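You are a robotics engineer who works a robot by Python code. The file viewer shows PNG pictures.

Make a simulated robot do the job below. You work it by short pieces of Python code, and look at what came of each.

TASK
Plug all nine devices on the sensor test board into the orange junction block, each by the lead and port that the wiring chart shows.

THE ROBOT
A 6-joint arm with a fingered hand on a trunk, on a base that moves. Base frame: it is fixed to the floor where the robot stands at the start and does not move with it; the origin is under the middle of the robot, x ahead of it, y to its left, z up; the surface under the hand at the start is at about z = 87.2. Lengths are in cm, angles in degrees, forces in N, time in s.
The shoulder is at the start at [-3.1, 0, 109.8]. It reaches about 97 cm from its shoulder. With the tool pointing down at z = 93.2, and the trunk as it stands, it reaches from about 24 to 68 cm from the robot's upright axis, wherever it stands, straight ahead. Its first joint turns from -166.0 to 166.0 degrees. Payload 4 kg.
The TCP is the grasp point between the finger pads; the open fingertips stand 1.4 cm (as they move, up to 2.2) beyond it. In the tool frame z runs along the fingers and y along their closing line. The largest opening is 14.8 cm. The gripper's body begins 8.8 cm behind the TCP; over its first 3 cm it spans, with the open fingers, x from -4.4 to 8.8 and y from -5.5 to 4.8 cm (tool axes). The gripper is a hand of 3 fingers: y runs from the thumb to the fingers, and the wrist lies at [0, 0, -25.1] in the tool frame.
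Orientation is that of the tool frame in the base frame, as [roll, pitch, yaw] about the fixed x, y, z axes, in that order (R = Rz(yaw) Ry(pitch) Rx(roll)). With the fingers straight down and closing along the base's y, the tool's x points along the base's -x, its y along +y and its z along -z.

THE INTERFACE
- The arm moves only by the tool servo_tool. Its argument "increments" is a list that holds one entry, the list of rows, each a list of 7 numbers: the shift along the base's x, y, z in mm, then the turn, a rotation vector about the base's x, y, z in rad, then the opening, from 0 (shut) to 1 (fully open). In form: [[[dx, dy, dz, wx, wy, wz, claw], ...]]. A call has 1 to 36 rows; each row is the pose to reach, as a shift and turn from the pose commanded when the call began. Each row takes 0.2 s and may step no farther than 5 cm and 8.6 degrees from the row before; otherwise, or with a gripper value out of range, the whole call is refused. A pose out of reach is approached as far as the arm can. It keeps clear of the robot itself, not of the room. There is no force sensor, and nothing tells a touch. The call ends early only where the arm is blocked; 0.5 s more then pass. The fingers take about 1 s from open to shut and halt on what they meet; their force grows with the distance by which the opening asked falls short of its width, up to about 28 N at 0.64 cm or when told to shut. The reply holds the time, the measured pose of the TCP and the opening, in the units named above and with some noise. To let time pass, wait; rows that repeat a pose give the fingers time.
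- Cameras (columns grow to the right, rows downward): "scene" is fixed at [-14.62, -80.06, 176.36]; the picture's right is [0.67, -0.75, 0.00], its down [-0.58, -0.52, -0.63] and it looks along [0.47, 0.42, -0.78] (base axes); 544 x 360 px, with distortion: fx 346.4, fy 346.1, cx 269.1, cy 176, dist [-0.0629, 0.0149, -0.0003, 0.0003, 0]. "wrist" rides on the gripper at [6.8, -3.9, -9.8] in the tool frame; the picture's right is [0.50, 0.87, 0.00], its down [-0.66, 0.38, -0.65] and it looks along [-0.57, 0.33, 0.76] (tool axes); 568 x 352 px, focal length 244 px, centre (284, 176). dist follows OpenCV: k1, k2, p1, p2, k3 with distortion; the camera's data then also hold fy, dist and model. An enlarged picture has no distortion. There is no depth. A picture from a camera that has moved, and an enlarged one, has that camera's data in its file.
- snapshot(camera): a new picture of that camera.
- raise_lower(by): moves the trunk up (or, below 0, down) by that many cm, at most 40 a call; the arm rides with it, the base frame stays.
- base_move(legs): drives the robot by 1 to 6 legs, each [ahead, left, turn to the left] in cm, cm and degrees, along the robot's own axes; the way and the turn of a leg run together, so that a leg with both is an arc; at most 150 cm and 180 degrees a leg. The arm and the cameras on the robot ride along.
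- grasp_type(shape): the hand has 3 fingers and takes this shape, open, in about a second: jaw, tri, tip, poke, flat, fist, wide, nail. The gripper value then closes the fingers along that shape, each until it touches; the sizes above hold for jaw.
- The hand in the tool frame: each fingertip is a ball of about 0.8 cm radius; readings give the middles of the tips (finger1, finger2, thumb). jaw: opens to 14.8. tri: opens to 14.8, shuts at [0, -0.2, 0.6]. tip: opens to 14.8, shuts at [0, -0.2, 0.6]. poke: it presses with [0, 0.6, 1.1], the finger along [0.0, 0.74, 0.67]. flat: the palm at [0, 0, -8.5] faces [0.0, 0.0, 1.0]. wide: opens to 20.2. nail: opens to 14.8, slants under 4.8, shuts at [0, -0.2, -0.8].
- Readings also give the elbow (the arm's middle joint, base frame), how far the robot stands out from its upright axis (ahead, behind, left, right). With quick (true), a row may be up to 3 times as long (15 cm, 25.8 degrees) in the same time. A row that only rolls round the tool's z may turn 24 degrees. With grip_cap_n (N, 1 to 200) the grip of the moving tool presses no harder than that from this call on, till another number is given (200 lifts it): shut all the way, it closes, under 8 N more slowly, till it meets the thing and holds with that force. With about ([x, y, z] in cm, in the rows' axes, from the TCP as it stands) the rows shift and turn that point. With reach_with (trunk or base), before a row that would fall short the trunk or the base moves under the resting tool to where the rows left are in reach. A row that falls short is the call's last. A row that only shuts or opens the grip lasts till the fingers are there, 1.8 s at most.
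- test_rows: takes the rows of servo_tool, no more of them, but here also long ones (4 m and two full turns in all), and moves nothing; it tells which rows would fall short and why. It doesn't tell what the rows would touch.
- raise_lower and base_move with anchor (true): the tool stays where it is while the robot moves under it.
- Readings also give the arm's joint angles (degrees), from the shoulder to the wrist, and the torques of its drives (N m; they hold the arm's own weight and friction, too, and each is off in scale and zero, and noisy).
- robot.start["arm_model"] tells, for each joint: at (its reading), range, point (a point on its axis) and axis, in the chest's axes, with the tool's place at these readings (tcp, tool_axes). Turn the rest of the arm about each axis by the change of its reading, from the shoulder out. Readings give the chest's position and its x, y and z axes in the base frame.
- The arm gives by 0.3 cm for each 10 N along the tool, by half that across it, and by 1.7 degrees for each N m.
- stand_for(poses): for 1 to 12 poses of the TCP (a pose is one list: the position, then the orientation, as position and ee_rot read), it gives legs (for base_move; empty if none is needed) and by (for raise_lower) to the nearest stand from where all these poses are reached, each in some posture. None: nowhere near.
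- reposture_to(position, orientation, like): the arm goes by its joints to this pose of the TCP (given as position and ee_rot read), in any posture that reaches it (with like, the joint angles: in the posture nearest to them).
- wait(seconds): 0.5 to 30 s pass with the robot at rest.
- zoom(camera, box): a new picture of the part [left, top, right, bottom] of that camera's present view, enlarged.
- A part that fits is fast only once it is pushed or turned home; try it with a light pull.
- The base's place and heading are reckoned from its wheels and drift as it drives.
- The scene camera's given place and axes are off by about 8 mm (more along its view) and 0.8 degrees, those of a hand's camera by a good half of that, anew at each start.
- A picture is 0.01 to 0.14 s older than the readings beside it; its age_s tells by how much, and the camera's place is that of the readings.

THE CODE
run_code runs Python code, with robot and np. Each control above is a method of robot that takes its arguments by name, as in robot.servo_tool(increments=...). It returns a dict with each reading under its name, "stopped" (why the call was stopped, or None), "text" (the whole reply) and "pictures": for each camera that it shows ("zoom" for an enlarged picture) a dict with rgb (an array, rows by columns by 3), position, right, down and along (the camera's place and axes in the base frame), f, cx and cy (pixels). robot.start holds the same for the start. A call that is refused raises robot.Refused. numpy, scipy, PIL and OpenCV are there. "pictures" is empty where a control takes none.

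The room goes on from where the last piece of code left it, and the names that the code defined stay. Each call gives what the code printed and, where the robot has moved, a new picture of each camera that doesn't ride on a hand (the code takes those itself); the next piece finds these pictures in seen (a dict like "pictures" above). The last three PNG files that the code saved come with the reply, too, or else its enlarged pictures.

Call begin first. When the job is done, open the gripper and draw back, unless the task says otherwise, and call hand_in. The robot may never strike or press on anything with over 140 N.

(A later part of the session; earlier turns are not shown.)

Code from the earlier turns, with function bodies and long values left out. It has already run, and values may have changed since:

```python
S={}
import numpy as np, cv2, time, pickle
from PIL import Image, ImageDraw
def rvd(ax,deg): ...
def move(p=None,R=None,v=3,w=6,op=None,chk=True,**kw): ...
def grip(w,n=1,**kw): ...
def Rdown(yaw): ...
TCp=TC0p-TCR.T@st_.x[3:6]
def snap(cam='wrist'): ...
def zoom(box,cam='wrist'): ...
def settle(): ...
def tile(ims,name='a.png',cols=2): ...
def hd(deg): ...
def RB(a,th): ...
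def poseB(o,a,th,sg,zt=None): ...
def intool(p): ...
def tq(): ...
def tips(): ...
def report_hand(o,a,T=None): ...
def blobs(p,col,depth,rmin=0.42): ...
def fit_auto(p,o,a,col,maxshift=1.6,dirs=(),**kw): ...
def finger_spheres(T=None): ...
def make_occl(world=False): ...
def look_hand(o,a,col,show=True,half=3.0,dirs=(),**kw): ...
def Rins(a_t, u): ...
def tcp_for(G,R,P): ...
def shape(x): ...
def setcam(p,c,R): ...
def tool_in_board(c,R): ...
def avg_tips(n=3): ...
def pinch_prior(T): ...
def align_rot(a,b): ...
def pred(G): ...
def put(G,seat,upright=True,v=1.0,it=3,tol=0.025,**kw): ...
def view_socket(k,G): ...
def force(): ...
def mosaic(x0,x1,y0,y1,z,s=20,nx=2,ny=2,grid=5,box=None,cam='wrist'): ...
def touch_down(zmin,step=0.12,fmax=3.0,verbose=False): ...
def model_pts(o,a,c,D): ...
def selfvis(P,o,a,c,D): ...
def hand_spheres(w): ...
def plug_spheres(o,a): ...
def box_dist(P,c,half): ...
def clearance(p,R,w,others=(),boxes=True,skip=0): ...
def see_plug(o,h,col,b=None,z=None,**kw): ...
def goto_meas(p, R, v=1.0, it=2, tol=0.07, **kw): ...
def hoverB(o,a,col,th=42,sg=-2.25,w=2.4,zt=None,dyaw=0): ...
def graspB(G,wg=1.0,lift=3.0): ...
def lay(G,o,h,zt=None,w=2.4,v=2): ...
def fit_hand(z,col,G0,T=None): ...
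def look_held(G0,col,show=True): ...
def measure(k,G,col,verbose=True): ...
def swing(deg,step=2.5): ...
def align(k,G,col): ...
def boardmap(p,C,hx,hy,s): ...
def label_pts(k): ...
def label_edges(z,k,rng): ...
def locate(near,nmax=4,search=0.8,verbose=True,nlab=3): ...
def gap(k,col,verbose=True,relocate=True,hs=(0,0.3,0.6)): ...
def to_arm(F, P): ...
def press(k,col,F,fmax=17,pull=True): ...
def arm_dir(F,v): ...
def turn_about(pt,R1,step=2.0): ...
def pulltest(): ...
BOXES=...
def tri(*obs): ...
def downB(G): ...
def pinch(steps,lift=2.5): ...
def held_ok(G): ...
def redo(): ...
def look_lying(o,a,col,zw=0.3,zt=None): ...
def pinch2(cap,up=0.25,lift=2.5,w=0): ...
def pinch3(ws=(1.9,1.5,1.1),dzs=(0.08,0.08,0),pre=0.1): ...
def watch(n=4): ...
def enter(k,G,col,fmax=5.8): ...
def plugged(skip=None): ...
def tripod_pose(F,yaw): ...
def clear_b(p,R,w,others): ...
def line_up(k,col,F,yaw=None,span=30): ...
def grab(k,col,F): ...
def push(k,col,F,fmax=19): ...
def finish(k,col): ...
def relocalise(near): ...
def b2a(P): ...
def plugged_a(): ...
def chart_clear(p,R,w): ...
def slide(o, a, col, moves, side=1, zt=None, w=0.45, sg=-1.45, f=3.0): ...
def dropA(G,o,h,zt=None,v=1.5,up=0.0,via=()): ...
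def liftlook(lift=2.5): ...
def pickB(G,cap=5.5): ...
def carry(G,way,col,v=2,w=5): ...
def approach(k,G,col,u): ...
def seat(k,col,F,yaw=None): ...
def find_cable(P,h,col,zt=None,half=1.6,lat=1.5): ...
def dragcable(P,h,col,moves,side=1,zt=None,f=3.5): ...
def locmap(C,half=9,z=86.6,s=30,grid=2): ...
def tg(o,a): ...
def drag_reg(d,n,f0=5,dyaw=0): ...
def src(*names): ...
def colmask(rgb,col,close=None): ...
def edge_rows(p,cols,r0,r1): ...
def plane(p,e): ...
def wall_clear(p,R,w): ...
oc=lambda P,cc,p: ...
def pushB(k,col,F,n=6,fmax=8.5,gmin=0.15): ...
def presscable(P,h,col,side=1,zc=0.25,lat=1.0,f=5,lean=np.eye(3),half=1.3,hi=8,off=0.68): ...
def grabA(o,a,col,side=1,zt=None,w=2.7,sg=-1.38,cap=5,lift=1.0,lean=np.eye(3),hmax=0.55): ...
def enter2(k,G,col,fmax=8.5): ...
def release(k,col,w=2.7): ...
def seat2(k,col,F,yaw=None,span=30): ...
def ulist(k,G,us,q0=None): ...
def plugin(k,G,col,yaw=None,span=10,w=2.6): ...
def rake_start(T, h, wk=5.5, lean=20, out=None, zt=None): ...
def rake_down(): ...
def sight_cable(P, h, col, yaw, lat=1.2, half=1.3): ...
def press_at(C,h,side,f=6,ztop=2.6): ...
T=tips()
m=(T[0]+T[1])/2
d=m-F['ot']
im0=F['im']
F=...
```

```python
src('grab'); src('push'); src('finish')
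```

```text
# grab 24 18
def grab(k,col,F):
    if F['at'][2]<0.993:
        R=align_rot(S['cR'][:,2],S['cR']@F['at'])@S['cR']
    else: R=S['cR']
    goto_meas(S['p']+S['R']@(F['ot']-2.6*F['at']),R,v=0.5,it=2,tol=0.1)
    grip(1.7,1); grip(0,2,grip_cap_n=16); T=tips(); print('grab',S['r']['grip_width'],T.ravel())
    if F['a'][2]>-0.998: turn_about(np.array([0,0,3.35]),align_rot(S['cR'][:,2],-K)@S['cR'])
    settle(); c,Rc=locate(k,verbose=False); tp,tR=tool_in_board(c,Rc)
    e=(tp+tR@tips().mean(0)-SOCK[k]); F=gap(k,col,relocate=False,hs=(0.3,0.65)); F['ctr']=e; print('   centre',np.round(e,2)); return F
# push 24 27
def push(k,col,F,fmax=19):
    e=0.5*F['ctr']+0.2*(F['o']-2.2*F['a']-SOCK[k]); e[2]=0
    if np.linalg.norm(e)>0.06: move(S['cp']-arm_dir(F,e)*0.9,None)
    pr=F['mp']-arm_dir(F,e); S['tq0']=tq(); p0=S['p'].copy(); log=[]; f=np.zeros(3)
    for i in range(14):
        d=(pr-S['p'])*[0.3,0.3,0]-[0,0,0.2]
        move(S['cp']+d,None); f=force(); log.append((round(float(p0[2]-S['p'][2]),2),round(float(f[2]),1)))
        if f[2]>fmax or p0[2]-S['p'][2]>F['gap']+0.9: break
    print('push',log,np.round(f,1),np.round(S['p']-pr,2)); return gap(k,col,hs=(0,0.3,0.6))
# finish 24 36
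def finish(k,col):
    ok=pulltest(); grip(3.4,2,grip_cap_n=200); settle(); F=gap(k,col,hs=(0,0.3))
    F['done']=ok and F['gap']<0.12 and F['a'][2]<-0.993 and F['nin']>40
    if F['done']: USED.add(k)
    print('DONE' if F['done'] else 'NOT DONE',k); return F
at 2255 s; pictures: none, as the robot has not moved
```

```python
F=grab('D7','r',F)
print(F['gap'],F['a'],F['o'],F['ctr'],F['nin'])
```

```text
grab 0.0 [ 0.64  0.44  0.53 -0.49  0.38  0.59 -0.03 -0.66  0.62]
gap D7 [0.07 0.1  0.78] axis [-0.08 -0.11 -0.99] inl 7 7 [(0.78, 7), (0.65, 7)]
   centre [ 0.04 -0.02  2.64]
0.7792380762914064 [-0.077 -0.109 -0.991] [ 32.913 -38.835  90.839] [ 0.037 -0.024  2.643] 7
at 2266 s; pictures: scene, 5235_zoom.png, 5236_zoom.png, 5237_zoom.png
```

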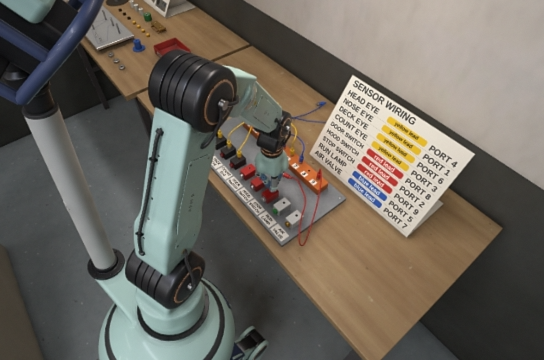

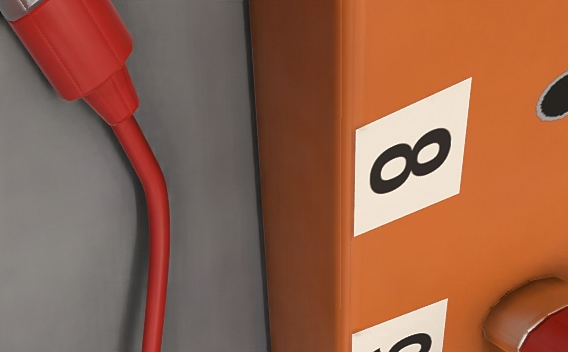

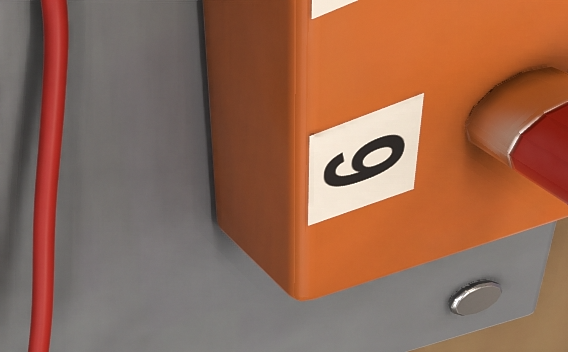

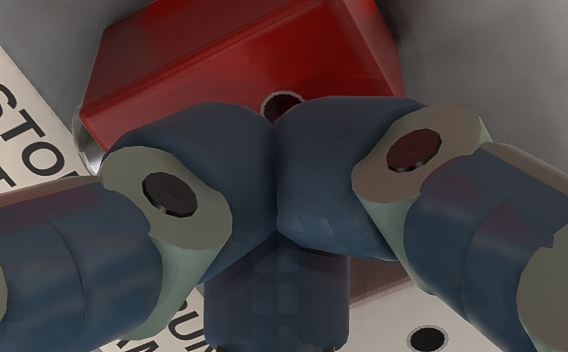

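```python
move(S['cp']+[0,0,13],None,v=1,op=10)
move([38,-42,108],Rdown(-68) ,v=1,op=14.8)
im=snap(); im.save('a.png') if hasattr(im,'save') else None
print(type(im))
src('locmap'); src('see_plug'); src('snap'); src('mosaic')
```

```text
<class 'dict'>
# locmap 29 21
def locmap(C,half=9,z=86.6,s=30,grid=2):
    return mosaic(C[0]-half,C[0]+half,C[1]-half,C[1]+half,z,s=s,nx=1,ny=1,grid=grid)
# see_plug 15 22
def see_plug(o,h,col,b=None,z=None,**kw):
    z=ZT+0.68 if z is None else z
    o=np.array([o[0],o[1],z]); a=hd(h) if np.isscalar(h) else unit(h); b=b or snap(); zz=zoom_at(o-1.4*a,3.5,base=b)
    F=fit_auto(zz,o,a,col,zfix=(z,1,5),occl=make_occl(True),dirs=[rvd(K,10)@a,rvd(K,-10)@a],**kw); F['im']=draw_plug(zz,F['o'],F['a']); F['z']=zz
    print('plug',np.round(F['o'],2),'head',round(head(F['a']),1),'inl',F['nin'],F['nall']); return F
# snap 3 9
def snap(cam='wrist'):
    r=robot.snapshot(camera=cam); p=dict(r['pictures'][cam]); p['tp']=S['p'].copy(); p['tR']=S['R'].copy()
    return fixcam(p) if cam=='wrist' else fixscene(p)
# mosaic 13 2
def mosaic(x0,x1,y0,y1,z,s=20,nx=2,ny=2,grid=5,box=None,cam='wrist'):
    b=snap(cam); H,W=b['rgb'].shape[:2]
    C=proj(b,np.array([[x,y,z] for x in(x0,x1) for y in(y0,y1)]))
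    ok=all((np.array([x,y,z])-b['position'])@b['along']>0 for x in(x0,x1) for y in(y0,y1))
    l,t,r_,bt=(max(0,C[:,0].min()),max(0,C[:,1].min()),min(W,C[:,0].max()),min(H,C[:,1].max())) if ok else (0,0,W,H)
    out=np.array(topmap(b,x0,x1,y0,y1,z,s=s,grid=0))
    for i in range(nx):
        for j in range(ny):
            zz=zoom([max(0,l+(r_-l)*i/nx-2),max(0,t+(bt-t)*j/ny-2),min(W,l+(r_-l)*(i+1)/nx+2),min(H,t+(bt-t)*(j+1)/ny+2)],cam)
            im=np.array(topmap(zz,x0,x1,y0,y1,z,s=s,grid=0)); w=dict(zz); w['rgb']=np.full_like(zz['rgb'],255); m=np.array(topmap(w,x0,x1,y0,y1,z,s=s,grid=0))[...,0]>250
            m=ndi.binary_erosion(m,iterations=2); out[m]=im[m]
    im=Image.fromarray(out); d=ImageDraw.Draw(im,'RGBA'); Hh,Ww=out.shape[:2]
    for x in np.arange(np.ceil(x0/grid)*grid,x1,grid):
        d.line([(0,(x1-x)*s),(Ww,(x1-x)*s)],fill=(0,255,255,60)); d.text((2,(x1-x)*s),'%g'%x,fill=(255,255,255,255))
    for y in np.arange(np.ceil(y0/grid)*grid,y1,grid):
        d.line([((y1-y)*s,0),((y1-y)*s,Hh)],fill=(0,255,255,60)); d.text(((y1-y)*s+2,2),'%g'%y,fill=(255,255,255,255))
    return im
at 2272 s; pictures: scene
```

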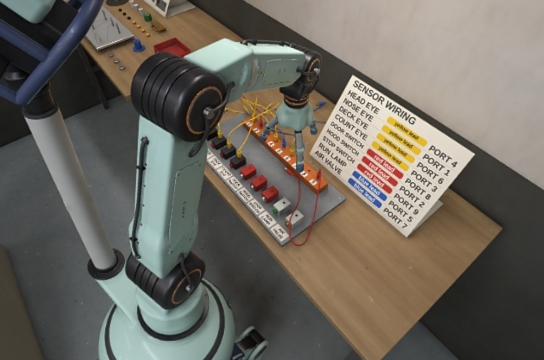

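```python
m=mosaic(15,55,-65,-25,87.5,s=22,nx=2,ny=2); m.save('a.png')
Image.fromarray(snap()['rgb']).save('b.png')
```

```text
at 2272 s; pictures: a.png, b.png
```

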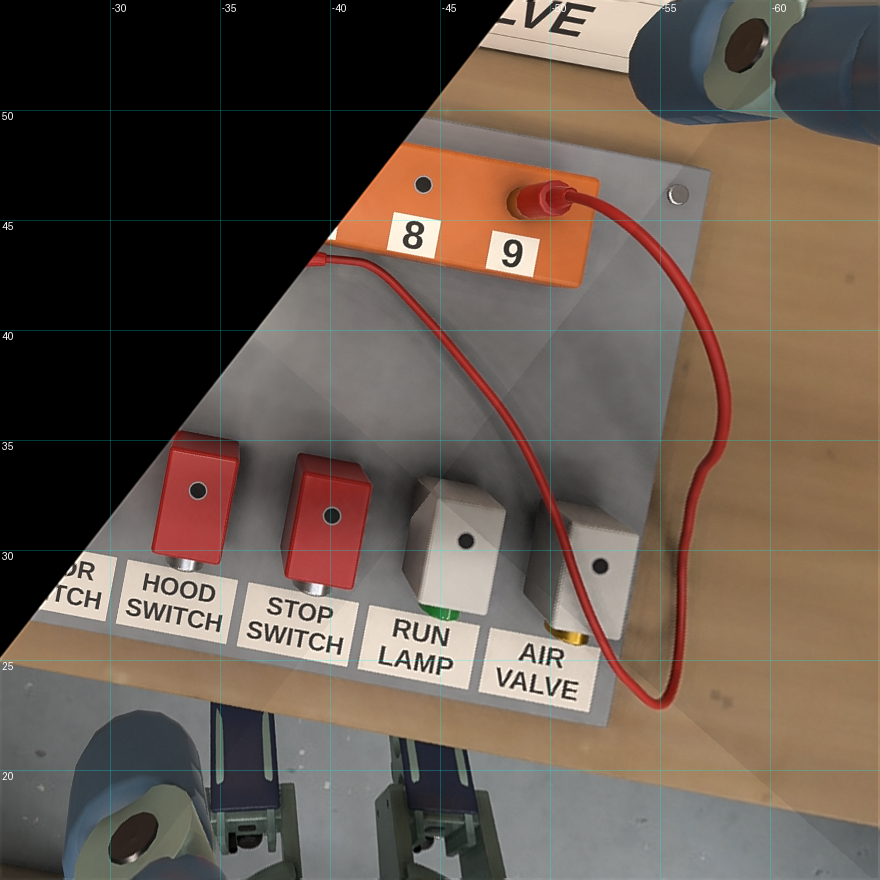

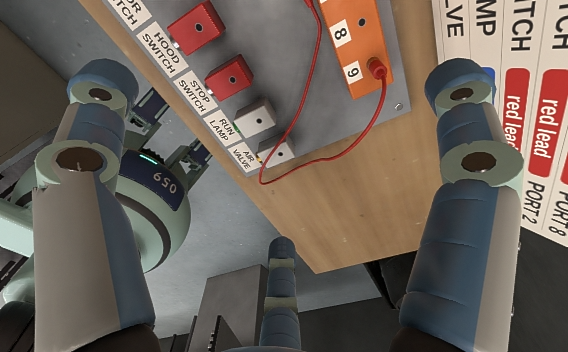

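```python
move([36,-38,106],Rdown(0),v=1,op=10)
m=mosaic(22,56,-60,-22,87.8,s=24,nx=2,ny=2); m.save('a.png')
Image.fromarray(snap()['rgb']).save('b.png')
for n in ['poseB','hoverB','pickB','Rins','carry','approach','plugin','enter2','release','seat2','grabA','dropA']: src(n)
```

```text
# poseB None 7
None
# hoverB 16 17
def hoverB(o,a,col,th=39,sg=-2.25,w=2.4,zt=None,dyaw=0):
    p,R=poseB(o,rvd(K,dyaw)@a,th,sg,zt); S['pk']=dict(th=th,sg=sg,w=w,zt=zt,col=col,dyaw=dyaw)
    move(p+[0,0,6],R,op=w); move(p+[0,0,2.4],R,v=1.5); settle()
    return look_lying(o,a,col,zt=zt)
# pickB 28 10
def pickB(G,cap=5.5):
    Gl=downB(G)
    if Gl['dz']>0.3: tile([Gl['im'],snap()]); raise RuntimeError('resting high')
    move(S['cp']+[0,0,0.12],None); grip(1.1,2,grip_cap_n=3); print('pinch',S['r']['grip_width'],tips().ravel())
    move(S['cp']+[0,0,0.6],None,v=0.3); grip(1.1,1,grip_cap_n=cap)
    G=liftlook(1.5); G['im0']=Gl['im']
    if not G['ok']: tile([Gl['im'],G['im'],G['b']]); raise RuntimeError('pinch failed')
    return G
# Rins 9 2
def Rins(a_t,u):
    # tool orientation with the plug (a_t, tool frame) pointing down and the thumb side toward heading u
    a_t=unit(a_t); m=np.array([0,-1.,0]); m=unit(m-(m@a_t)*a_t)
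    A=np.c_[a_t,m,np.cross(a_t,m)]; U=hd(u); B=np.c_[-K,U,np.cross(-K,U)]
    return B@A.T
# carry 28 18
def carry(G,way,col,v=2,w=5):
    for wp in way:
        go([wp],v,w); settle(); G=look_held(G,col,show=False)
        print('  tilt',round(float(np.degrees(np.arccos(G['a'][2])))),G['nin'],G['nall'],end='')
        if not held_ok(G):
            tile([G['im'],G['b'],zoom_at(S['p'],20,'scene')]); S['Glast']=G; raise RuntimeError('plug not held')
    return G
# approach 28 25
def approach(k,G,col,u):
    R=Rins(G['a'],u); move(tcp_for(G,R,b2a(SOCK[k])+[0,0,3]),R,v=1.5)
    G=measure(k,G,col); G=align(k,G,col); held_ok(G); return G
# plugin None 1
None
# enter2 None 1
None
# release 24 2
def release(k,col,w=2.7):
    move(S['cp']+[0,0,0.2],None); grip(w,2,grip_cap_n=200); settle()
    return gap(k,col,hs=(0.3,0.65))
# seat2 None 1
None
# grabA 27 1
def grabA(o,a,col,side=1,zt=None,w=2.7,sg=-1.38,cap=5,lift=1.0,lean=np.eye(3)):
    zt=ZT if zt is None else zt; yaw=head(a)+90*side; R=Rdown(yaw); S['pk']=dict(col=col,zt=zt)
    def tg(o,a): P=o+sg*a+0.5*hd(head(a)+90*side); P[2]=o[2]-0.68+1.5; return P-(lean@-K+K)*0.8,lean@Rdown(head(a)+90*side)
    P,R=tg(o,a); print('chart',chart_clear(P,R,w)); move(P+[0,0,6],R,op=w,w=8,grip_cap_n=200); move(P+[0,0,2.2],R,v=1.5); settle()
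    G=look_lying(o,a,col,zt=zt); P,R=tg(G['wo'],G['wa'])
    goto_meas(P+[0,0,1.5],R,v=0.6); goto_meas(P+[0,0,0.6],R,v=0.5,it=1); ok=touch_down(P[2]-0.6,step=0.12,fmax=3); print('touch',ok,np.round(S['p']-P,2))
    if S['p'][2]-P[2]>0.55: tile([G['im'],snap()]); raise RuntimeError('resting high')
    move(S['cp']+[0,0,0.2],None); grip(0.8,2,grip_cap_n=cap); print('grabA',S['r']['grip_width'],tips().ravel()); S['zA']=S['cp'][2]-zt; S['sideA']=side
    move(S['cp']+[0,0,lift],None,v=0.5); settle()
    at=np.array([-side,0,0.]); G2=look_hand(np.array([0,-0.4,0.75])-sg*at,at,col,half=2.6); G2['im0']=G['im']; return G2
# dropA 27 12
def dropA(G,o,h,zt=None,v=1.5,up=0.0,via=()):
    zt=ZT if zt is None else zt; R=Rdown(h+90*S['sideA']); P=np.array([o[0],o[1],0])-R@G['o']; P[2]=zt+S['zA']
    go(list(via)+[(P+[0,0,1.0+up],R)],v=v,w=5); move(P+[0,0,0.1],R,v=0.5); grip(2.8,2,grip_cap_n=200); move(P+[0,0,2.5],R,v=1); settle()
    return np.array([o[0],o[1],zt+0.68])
at 2274 s; pictures: scene, a.png, b.png
```

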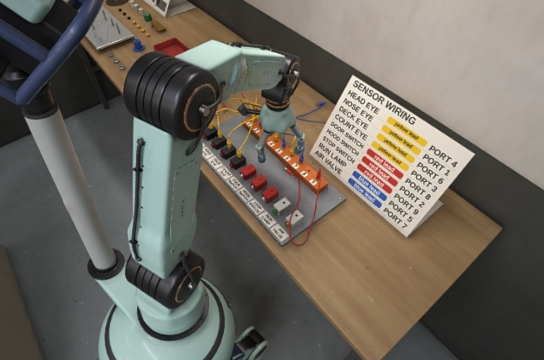

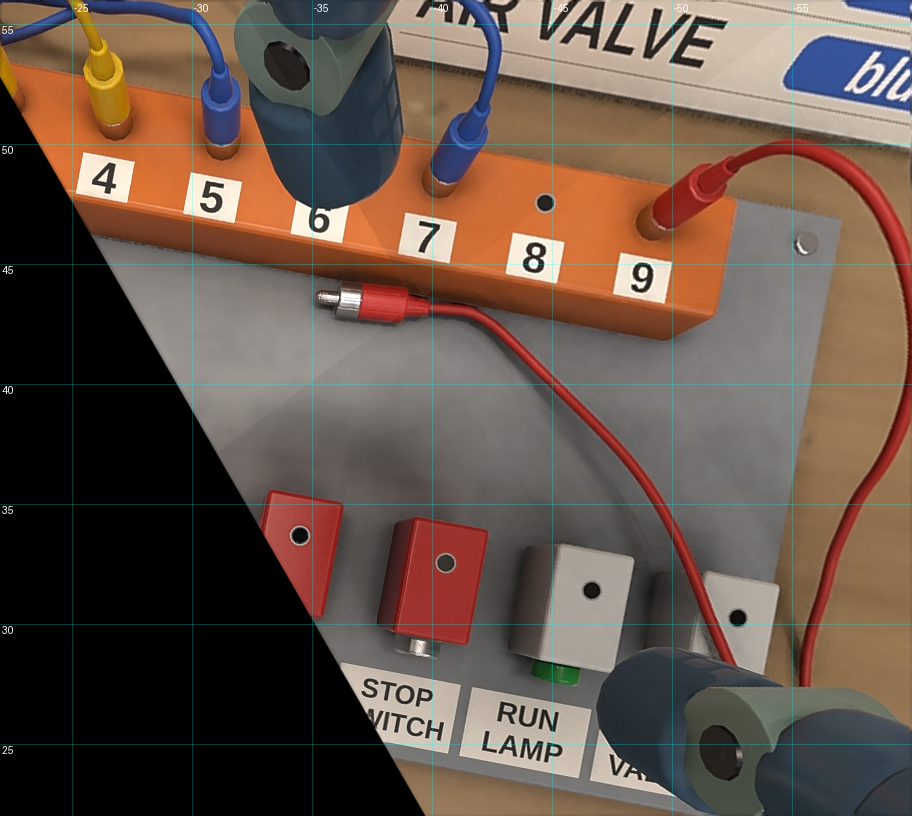

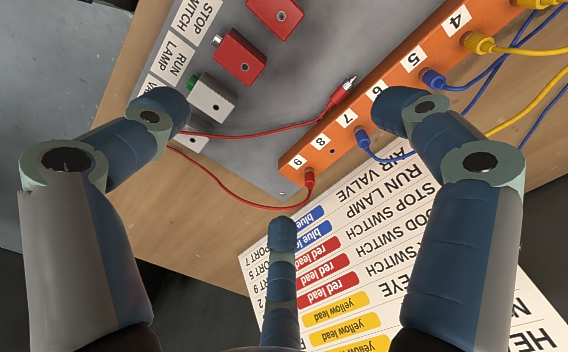

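```python
import dis,inspect
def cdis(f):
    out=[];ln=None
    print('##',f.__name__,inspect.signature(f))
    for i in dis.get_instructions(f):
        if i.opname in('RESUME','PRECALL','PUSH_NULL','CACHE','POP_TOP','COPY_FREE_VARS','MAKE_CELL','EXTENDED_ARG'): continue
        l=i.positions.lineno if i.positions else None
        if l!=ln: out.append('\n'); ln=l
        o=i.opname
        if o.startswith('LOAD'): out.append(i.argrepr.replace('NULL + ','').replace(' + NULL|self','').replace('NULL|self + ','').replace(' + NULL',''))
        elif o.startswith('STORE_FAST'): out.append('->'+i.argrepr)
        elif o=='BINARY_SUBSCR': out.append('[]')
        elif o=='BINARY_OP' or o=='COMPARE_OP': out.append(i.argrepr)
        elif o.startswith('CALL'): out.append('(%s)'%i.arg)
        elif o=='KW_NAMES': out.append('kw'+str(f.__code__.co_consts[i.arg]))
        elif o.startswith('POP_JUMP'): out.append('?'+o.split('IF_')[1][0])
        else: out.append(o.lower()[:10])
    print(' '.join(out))
for f in [poseB,plugin,enter2,seat2]: cdis(f)
for n in ['align','measure','held_ok','pulltest','downB','liftlook','look_held']: src(n)
```

```text
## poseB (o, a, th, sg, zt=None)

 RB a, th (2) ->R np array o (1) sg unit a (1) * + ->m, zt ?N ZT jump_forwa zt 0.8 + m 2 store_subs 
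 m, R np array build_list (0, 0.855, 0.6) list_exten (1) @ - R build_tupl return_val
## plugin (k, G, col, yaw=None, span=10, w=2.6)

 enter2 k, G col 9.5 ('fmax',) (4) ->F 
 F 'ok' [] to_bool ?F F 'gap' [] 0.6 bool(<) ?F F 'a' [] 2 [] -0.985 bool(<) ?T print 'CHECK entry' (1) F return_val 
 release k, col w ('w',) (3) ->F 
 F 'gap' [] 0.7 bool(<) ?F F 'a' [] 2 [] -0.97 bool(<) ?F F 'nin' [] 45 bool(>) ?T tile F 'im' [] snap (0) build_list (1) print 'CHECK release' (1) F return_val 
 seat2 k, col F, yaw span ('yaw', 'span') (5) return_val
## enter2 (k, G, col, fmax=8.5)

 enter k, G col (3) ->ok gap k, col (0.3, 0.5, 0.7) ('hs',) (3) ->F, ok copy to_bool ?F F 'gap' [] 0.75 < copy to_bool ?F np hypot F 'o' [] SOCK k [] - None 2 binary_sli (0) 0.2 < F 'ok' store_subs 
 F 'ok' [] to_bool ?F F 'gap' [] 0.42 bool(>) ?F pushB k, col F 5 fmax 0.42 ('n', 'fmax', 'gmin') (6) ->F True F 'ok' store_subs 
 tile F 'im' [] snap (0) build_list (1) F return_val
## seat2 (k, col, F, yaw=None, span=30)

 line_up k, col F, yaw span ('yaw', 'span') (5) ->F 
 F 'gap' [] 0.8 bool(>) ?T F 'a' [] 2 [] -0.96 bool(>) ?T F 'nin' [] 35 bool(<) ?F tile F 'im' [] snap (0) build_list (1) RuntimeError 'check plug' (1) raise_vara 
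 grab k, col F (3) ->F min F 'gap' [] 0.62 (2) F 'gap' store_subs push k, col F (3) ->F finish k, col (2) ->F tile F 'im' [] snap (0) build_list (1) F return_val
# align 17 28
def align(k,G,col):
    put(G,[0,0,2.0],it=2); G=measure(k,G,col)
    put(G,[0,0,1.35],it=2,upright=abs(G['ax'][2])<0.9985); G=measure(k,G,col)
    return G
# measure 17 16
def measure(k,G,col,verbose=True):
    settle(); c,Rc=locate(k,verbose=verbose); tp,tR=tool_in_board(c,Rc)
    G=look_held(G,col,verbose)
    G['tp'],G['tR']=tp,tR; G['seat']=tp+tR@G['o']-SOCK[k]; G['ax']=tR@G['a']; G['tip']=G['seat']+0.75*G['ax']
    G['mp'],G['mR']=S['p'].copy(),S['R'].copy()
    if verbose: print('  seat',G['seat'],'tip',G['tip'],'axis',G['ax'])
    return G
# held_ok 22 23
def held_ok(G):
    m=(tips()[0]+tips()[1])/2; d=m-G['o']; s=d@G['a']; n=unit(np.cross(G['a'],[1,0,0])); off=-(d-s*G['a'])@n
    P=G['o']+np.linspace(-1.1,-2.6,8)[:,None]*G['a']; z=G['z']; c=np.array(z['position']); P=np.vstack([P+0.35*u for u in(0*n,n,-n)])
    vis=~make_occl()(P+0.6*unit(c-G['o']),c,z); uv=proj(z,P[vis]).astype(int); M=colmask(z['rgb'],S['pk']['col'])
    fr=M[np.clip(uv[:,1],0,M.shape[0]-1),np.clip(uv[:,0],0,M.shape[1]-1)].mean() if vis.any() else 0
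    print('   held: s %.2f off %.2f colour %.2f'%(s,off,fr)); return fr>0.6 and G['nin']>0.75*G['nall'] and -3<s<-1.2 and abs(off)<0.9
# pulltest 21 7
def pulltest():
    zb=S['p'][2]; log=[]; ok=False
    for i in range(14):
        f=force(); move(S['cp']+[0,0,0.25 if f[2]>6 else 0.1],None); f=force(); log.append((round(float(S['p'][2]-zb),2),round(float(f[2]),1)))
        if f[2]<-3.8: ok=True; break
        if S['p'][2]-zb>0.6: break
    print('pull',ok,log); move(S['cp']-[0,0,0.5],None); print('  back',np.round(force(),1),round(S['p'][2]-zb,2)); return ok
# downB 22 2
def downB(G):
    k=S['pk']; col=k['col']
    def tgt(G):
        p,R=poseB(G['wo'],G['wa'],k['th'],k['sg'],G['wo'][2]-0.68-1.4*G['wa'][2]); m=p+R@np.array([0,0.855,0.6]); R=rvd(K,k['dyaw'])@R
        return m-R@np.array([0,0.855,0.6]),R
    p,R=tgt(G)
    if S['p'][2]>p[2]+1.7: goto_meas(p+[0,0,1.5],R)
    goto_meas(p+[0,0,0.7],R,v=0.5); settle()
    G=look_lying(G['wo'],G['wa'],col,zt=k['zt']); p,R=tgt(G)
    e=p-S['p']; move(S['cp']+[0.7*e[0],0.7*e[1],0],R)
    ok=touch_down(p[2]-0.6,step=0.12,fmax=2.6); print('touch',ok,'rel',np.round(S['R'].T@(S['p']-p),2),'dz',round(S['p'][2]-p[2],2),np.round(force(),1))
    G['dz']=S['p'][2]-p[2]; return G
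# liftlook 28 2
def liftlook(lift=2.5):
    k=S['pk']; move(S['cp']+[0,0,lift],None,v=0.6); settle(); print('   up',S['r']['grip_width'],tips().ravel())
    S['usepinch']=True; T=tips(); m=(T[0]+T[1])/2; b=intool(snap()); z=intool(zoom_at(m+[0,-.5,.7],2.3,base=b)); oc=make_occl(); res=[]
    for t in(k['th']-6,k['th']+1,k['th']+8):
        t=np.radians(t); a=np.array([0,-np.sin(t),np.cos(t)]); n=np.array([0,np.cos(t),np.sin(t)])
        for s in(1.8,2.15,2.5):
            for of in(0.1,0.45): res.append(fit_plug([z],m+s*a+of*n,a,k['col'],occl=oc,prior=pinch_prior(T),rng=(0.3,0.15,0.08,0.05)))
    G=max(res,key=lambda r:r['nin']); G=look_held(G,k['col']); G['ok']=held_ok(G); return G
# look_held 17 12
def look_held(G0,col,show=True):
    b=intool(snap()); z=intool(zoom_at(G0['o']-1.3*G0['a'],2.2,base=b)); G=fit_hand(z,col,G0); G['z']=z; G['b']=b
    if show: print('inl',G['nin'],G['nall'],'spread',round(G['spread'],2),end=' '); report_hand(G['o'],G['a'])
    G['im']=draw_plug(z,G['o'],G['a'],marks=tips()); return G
at 2274 s; pictures: none, as the robot has not moved
```

```python
for n in ['line_up','pushB','enter','put','gap','rake_start','rake_down','drag_reg','presscable','sight_cable','press_at','look_lying','plugged_a','clearance','ulist']:
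    import io,contextlib
    b=io.StringIO()
    with contextlib.redirect_stdout(b): src(n)
    s=b.getvalue()
    if s.strip().endswith('None'): cdis(globals()[n])
    else: print(s.rstrip())
```

```text
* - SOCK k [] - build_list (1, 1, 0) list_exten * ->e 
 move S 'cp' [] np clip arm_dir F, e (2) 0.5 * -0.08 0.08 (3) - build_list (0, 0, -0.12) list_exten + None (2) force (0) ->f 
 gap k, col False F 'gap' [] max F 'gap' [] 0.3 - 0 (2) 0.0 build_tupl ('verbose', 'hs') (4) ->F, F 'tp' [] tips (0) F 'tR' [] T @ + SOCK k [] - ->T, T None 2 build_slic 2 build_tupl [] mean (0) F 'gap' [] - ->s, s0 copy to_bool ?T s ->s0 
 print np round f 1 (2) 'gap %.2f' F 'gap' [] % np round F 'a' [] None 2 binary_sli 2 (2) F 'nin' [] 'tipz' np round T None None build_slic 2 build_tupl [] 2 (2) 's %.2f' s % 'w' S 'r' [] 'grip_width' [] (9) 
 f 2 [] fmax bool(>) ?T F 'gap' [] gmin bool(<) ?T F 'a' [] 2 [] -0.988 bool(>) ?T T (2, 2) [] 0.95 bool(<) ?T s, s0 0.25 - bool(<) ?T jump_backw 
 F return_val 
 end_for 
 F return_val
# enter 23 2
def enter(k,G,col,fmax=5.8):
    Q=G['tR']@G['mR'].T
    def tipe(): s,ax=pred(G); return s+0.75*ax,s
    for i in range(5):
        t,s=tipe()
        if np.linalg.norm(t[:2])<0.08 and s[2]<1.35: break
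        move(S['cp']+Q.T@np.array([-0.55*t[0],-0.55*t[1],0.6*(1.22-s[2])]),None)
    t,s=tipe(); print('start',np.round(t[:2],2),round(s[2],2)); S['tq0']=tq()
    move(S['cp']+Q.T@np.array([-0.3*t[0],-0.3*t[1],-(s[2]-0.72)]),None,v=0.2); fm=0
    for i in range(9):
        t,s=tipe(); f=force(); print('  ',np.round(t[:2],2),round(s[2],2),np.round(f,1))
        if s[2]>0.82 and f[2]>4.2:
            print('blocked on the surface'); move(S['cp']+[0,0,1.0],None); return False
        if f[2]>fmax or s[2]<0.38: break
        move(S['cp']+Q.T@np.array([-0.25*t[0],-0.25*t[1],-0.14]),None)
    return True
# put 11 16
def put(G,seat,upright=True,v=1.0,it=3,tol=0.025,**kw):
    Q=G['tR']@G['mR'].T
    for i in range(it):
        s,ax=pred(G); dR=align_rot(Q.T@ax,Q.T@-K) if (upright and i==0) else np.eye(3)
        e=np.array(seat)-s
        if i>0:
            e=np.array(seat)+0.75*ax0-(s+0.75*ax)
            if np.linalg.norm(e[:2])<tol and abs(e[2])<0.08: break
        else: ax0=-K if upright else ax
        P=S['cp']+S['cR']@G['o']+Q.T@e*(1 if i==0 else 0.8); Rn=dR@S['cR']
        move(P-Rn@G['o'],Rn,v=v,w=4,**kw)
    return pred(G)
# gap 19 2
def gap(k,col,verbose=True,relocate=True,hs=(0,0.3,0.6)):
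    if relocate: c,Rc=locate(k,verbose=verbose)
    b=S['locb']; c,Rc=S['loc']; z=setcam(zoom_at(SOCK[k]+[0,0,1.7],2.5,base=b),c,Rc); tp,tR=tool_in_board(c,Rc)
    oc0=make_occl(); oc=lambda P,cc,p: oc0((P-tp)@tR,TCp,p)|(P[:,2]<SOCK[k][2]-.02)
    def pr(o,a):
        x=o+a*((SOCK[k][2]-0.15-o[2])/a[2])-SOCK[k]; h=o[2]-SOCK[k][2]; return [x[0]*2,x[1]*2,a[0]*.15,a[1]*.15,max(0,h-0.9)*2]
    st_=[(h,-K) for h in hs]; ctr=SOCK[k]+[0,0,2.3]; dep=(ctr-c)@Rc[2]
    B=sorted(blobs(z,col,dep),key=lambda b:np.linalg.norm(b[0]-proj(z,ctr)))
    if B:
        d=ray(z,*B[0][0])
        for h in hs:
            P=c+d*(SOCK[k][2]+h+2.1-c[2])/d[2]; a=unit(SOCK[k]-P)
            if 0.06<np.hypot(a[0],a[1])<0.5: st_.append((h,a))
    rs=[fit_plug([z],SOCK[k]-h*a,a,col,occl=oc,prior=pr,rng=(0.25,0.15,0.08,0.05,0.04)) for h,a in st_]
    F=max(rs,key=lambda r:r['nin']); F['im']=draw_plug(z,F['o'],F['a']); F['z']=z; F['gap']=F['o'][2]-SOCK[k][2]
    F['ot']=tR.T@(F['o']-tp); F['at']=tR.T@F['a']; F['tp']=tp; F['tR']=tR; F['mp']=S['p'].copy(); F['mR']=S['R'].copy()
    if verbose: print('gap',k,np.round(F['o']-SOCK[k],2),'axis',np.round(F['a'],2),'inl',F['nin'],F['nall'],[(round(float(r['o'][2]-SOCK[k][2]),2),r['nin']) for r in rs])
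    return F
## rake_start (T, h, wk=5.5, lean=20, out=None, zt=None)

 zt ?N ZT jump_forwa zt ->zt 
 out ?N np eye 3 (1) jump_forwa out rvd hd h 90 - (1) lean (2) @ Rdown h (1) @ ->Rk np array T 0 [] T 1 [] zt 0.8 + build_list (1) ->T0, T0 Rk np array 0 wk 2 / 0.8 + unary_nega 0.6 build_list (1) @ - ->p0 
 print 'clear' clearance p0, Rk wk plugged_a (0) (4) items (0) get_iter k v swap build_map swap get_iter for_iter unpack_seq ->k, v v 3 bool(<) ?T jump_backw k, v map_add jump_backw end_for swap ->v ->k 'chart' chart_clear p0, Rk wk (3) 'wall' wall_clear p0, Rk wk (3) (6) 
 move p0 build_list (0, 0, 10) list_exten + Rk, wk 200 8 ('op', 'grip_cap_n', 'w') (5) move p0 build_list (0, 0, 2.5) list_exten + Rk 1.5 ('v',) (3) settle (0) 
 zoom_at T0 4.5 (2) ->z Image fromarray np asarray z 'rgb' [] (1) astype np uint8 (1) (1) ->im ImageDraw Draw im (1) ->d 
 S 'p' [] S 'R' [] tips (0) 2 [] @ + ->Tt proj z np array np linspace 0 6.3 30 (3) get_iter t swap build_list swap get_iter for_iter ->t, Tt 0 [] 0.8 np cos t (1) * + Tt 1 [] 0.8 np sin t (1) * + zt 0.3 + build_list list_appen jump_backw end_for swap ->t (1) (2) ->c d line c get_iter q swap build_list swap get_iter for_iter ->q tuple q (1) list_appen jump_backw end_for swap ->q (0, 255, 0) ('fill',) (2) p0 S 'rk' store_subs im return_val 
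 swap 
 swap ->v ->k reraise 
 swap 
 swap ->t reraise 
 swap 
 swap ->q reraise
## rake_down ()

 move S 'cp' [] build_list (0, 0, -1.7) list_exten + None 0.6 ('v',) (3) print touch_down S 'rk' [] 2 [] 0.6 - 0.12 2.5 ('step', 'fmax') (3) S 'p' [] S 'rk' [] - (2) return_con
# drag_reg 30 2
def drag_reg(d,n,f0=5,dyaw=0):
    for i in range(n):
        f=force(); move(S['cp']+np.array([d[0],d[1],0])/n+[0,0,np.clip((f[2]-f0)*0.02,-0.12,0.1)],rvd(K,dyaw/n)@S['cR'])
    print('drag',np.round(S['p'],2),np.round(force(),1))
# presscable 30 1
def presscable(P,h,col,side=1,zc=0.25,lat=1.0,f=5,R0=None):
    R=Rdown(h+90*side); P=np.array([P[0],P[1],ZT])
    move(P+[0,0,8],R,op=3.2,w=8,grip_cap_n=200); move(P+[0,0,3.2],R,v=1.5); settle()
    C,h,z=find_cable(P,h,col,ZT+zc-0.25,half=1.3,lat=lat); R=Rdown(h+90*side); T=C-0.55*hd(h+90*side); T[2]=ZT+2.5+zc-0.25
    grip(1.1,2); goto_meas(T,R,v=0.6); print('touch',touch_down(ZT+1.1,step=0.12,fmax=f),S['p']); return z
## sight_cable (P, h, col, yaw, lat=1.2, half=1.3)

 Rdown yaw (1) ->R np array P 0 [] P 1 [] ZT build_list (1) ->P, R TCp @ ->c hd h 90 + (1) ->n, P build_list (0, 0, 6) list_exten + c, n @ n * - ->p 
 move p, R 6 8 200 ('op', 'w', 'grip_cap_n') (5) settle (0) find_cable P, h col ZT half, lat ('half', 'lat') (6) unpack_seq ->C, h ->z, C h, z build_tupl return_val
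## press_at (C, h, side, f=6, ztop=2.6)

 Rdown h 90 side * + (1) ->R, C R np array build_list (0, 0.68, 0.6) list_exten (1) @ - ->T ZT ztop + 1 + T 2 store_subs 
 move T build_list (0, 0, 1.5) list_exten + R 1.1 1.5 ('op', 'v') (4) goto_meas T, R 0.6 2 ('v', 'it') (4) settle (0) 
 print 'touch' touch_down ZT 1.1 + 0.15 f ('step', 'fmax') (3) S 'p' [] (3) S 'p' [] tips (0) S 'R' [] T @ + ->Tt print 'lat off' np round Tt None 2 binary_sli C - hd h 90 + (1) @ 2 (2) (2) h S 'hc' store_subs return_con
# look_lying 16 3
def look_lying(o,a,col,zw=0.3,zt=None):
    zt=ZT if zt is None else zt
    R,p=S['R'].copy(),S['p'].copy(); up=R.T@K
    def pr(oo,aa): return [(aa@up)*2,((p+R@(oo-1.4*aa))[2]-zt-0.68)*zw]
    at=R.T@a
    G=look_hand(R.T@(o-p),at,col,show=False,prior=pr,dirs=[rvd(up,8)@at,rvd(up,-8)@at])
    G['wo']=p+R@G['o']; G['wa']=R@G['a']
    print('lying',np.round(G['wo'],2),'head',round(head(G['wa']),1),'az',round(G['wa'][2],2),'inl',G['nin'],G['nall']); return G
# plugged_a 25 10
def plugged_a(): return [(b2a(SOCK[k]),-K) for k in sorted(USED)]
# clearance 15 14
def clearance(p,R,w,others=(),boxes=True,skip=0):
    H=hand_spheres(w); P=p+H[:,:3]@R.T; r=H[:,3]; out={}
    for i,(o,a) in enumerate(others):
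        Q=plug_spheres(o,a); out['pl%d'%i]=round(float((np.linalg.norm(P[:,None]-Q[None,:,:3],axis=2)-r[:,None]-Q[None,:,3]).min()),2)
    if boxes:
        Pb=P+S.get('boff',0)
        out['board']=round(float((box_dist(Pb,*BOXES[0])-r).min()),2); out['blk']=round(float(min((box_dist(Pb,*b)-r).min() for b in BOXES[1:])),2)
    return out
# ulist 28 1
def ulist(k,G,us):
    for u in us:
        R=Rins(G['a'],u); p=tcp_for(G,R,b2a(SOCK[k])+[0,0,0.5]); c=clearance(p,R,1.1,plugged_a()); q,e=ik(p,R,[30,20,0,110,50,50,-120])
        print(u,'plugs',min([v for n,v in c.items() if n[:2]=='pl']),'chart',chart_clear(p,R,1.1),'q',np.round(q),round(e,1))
at 2274 s; pictures: none, as the robot has not moved
```

```python
src('line_up'); cdis(pushB)
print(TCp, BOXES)
sc=zoom([230,130,400,270],'scene')
```

```text
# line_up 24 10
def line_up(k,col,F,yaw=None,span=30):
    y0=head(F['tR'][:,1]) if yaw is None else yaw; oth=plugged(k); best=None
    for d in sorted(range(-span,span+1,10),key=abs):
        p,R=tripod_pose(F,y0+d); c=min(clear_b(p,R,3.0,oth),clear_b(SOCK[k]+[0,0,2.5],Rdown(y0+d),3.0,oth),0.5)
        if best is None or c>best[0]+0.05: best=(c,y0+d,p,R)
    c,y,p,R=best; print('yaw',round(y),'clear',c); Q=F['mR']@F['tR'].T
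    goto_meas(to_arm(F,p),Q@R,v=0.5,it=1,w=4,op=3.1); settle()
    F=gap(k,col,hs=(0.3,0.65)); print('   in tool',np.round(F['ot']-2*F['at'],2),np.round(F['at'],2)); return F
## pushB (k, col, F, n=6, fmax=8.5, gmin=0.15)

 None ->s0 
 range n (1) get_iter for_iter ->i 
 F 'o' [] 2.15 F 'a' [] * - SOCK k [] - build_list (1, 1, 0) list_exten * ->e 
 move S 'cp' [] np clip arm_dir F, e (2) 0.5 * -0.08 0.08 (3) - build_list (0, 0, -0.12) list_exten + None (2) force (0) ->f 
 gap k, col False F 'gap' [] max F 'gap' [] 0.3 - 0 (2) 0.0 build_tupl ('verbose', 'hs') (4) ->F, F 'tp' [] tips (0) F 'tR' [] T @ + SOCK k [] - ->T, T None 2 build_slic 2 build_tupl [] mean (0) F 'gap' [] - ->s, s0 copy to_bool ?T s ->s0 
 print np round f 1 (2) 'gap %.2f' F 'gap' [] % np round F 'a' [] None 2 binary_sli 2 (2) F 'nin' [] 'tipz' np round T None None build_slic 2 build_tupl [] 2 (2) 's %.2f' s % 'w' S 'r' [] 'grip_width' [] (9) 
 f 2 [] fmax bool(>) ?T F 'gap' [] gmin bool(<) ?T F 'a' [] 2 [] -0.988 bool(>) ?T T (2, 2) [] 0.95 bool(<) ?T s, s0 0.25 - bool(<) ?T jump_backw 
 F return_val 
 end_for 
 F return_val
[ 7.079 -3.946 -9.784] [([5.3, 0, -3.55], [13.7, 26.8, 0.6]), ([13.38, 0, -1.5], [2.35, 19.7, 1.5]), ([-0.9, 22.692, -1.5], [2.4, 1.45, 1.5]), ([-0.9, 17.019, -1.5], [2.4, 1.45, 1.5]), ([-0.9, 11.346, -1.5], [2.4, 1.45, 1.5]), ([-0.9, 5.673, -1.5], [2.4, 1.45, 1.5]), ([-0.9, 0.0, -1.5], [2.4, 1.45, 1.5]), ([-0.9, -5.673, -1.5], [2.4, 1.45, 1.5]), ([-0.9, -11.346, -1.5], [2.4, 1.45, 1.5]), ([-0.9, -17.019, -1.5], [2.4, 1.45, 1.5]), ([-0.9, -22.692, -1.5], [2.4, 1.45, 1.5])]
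at 2274 s; pictures: 5257_zoom.png
```

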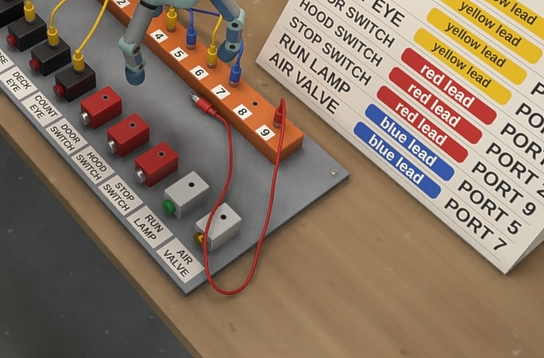

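```python
ZB=87.1
P=see_plug([43.4,-36.2],86,'r',z=ZB+0.68); P['im'].save('a.png')
def rakepose(T,h,wk,lean,zt,out=None):
    Rk=(np.eye(3) if out is None else out)@rvd(hd(h-90),lean)@Rdown(h)
    return np.array([T[0],T[1],zt+0.8])-Rk@np.array([0,-(wk/2+0.8),0.6]),Rk
res=[]
for h in range(-180,180,15):
    for wk,lean in[(5.5,20),(5.5,30),(8,25),(3.5,20),(10,25)]:
        cs=[]
        for T in[(40.3,-46.8),(39,-44.5),(37.8,-42.5)]:
            p,R=rakepose(T,h,wk,lean,ZB); c=clearance(p,R,wk,plugged_a()); cs.append(min([v for k_,v in c.items() if k_!='board']+[chart_clear(p,R,wk)]))
        res.append((min(cs),h,wk,lean,cs))
for r_ in sorted(res,reverse=True)[:12]: print(r_)
for hh in(50,60,70,80,90,100):
    for x in(38,39,40,41):
        p,R=poseB(np.array([x,-37.5,ZB+.68]),hd(hh),39,-2.15,ZB); c=clearance(p,R,2.4,plugged_a()); print(hh,x,c['blk'],c['board'],min(v for k_,v in c.items() if k_[:2]=='pl'),end=' | ')
    print()
```

```text
plug [ 43.6  -36.08  87.78] head 84.4 inl 109 129
(0.82, -90, 10, 25, [1.4, 1.73, 0.82])
(0.81, -105, 10, 25, [0.97, 0.81, 1.0])
(0.64, 30, 10, 25, [0.81, 0.98, 0.64])
(0.45, -45, 10, 25, [1.42, 1.01, 0.45])
(0.42, -105, 8, 25, [0.92, 0.68, 0.42])
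(0.21, -120, 10, 25, [0.21, 0.98, 0.83])
(0.18, 45, 8, 25, [0.22, 0.18, 0.18])
(0.18, 30, 8, 25, [0.18, 0.18, 0.18])
(0.18, -45, 8, 25, [0.54, 0.18, 0.18])
(0.18, -90, 8, 25, [1.4, 0.43, 0.18])
(0.17, -105, 5.5, 30, [0.7, 0.52, 0.17])
(0.16, -30, 10, 25, [1.42, 0.92, 0.16])
50 38 -1.97 -0.03 6.29 | 50 39 -1.97 -0.03 5.55 | 50 40 -1.84 -0.03 4.87 | 50 41 -1.84 -0.03 4.06 | 
60 38 -2.17 -0.03 4.96 | 60 39 -1.73 -0.03 4.34 | 60 40 -1.44 -0.03 3.69 | 60 41 -1.19 -0.03 2.82 | 
70 38 -1.38 -0.03 3.95 | 70 39 -0.81 -0.03 3.44 | 70 40 -0.4 -0.03 2.61 | 70 41 -1.31 -0.03 1.8 | 
80 38 -0.91 -0.03 3.35 | 80 39 -0.69 -0.03 2.46 | 80 40 -1.55 -0.03 1.63 | 80 41 -1.84 -0.03 0.78 | 
90 38 -0.84 -0.03 2.34 | 90 39 -1.65 -0.03 1.41 | 90 40 -1.84 -0.03 0.49 | 90 41 -2.05 -0.03 -0.31 | 
100 38 -1.58 -0.03 1.11 | 100 39 -1.84 -0.03 0.21 | 100 40 -1.97 -0.03 -0.51 | 100 41 -2.25 -0.03 -0.83 |
at 2274 s; pictures: a.png
```

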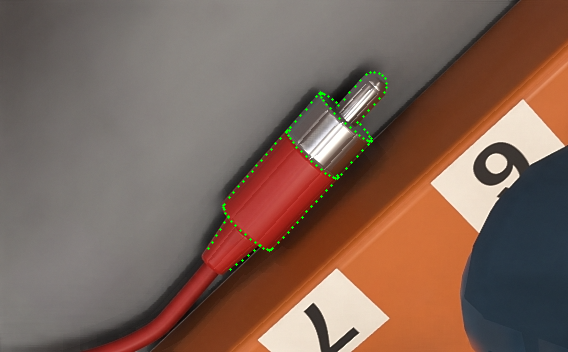

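```python
move([34,-50,106],Rdown(-60),v=1.5,op=5.5)
im=rake_start([35.6,-52.8],-100,zt=ZB)
tile([im,snap(),zoom([250,160,380,260],'scene')])
```

```text
clear {'board': 0.08, 'blk': 2.83} chart 10.88 wall 37.58
at 2281 s; pictures: scene, a.png
```

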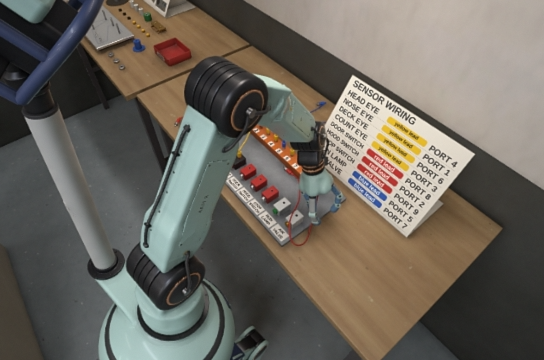

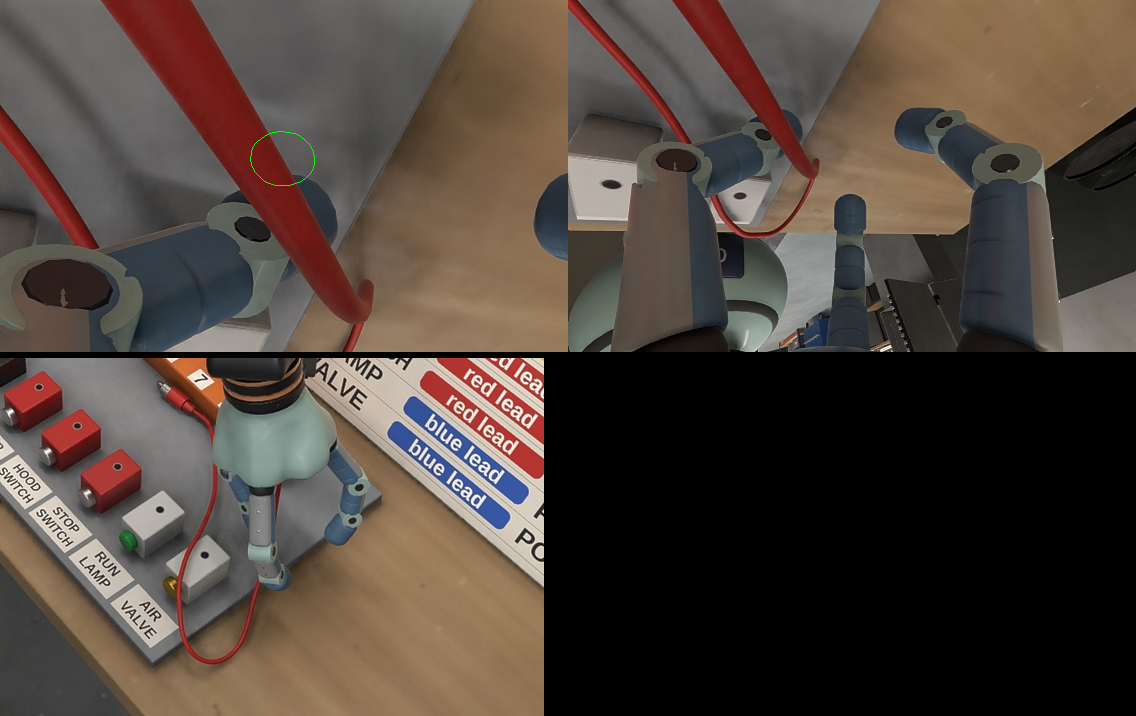

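```python
move(S['cp']+[0,0,-1.9],None,v=0.8)
move(S['cp']+[-1.0,-4.0,0],None,v=0.8)
S['tq0']=tq()
print(touch_down(S['p'][2]-2.2,step=0.2,fmax=2.5),S['p'])
drag_reg([-2,-8],10,f0=2.5)
tile([snap(),zoom([250,150,420,290],'scene')])
```

```text
True [ 34.05 -59.78  88.43]
drag [ 32.09 -67.82  88.6 ] [-0.2  4.3  6. ]
at 2296 s; pictures: scene, a.png
```

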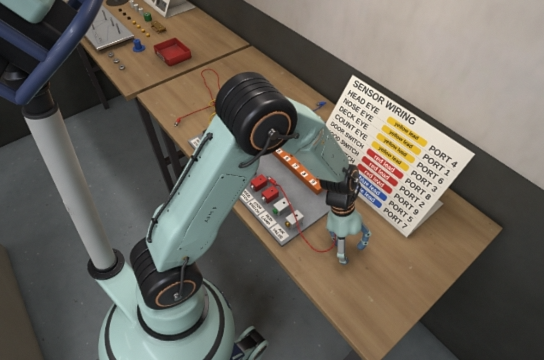

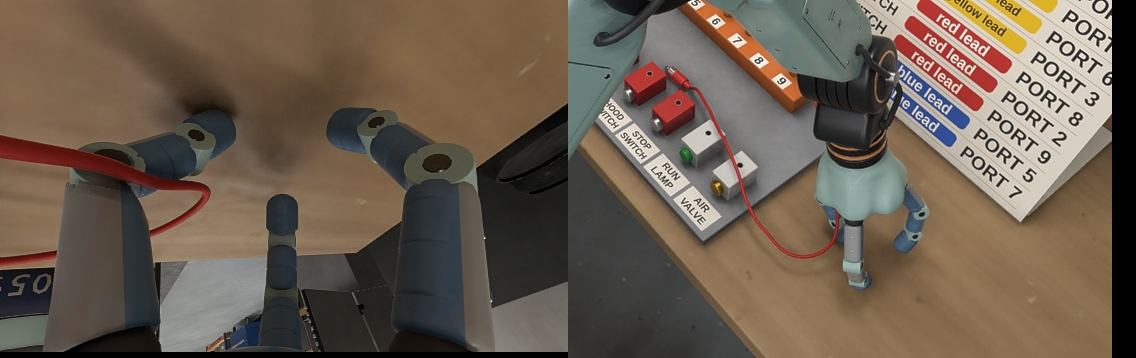

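```python
z=zoom([265,160,345,265],'scene')
```

```text
at 2296 s; pictures: 5294_zoom.png
```

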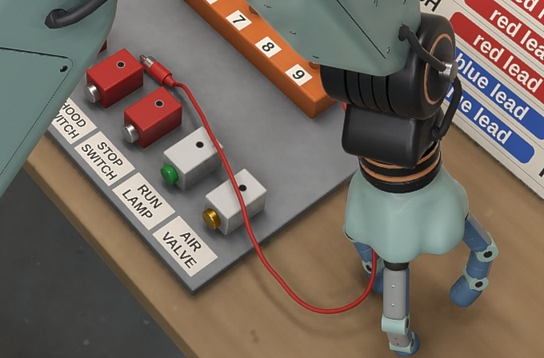

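```python
print(chart_clear(S['p']+[5,-8,0],S['R'],5.5))
drag_reg([4.5,-7],10,f0=2.5)
z=zoom([265,160,375,285],'scene')
```

```text
5.34
drag [ 36.61 -74.77  88.71] [-0.7  2.  -0.2]
at 2302 s; pictures: scene, 5305_zoom.png
```

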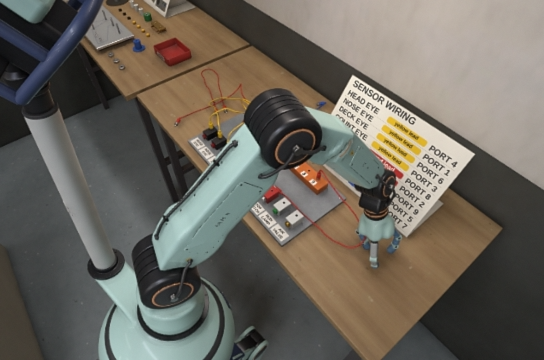

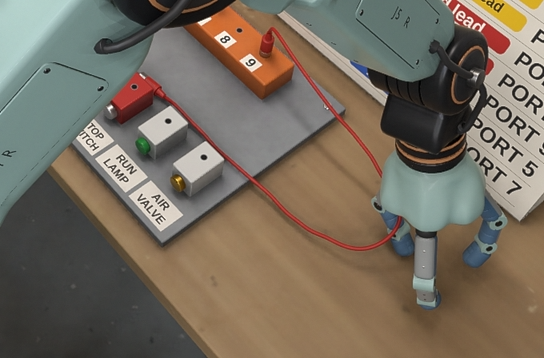

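```python
move(S['cp']+[0,0,0.3],None)
move(S['cp']+[-0.5,-9,0],None,v=0.6); settle()
z=zoom([270,150,420,300],'scene')
```

```text
at 2307 s; pictures: scene, 5310_zoom.png
```

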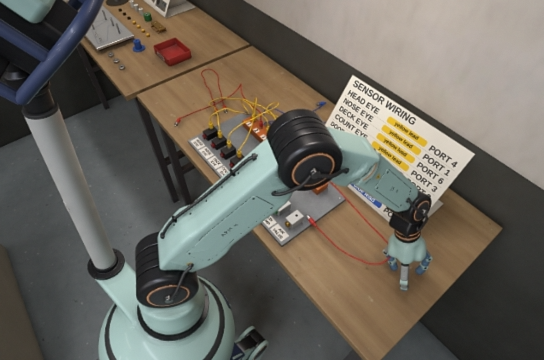

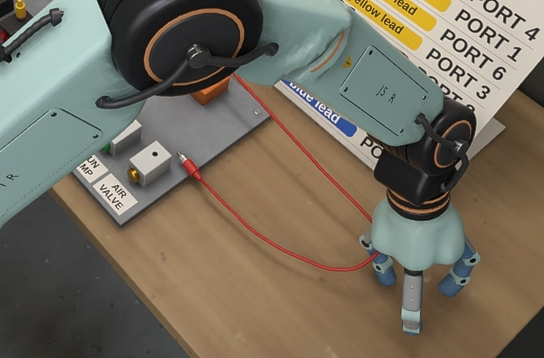

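```python
move(S['cp']+[-0.7,-4.2,0],None,v=0.5); settle()
z1=zoom([270,150,440,310],'scene')
move(S['cp']+[0.3,2.0,0],None,v=0.5); settle()
tile([z1,zoom([270,150,440,310],'scene'),snap()])
```

```text
at 2312 s; pictures: scene, a.png
```

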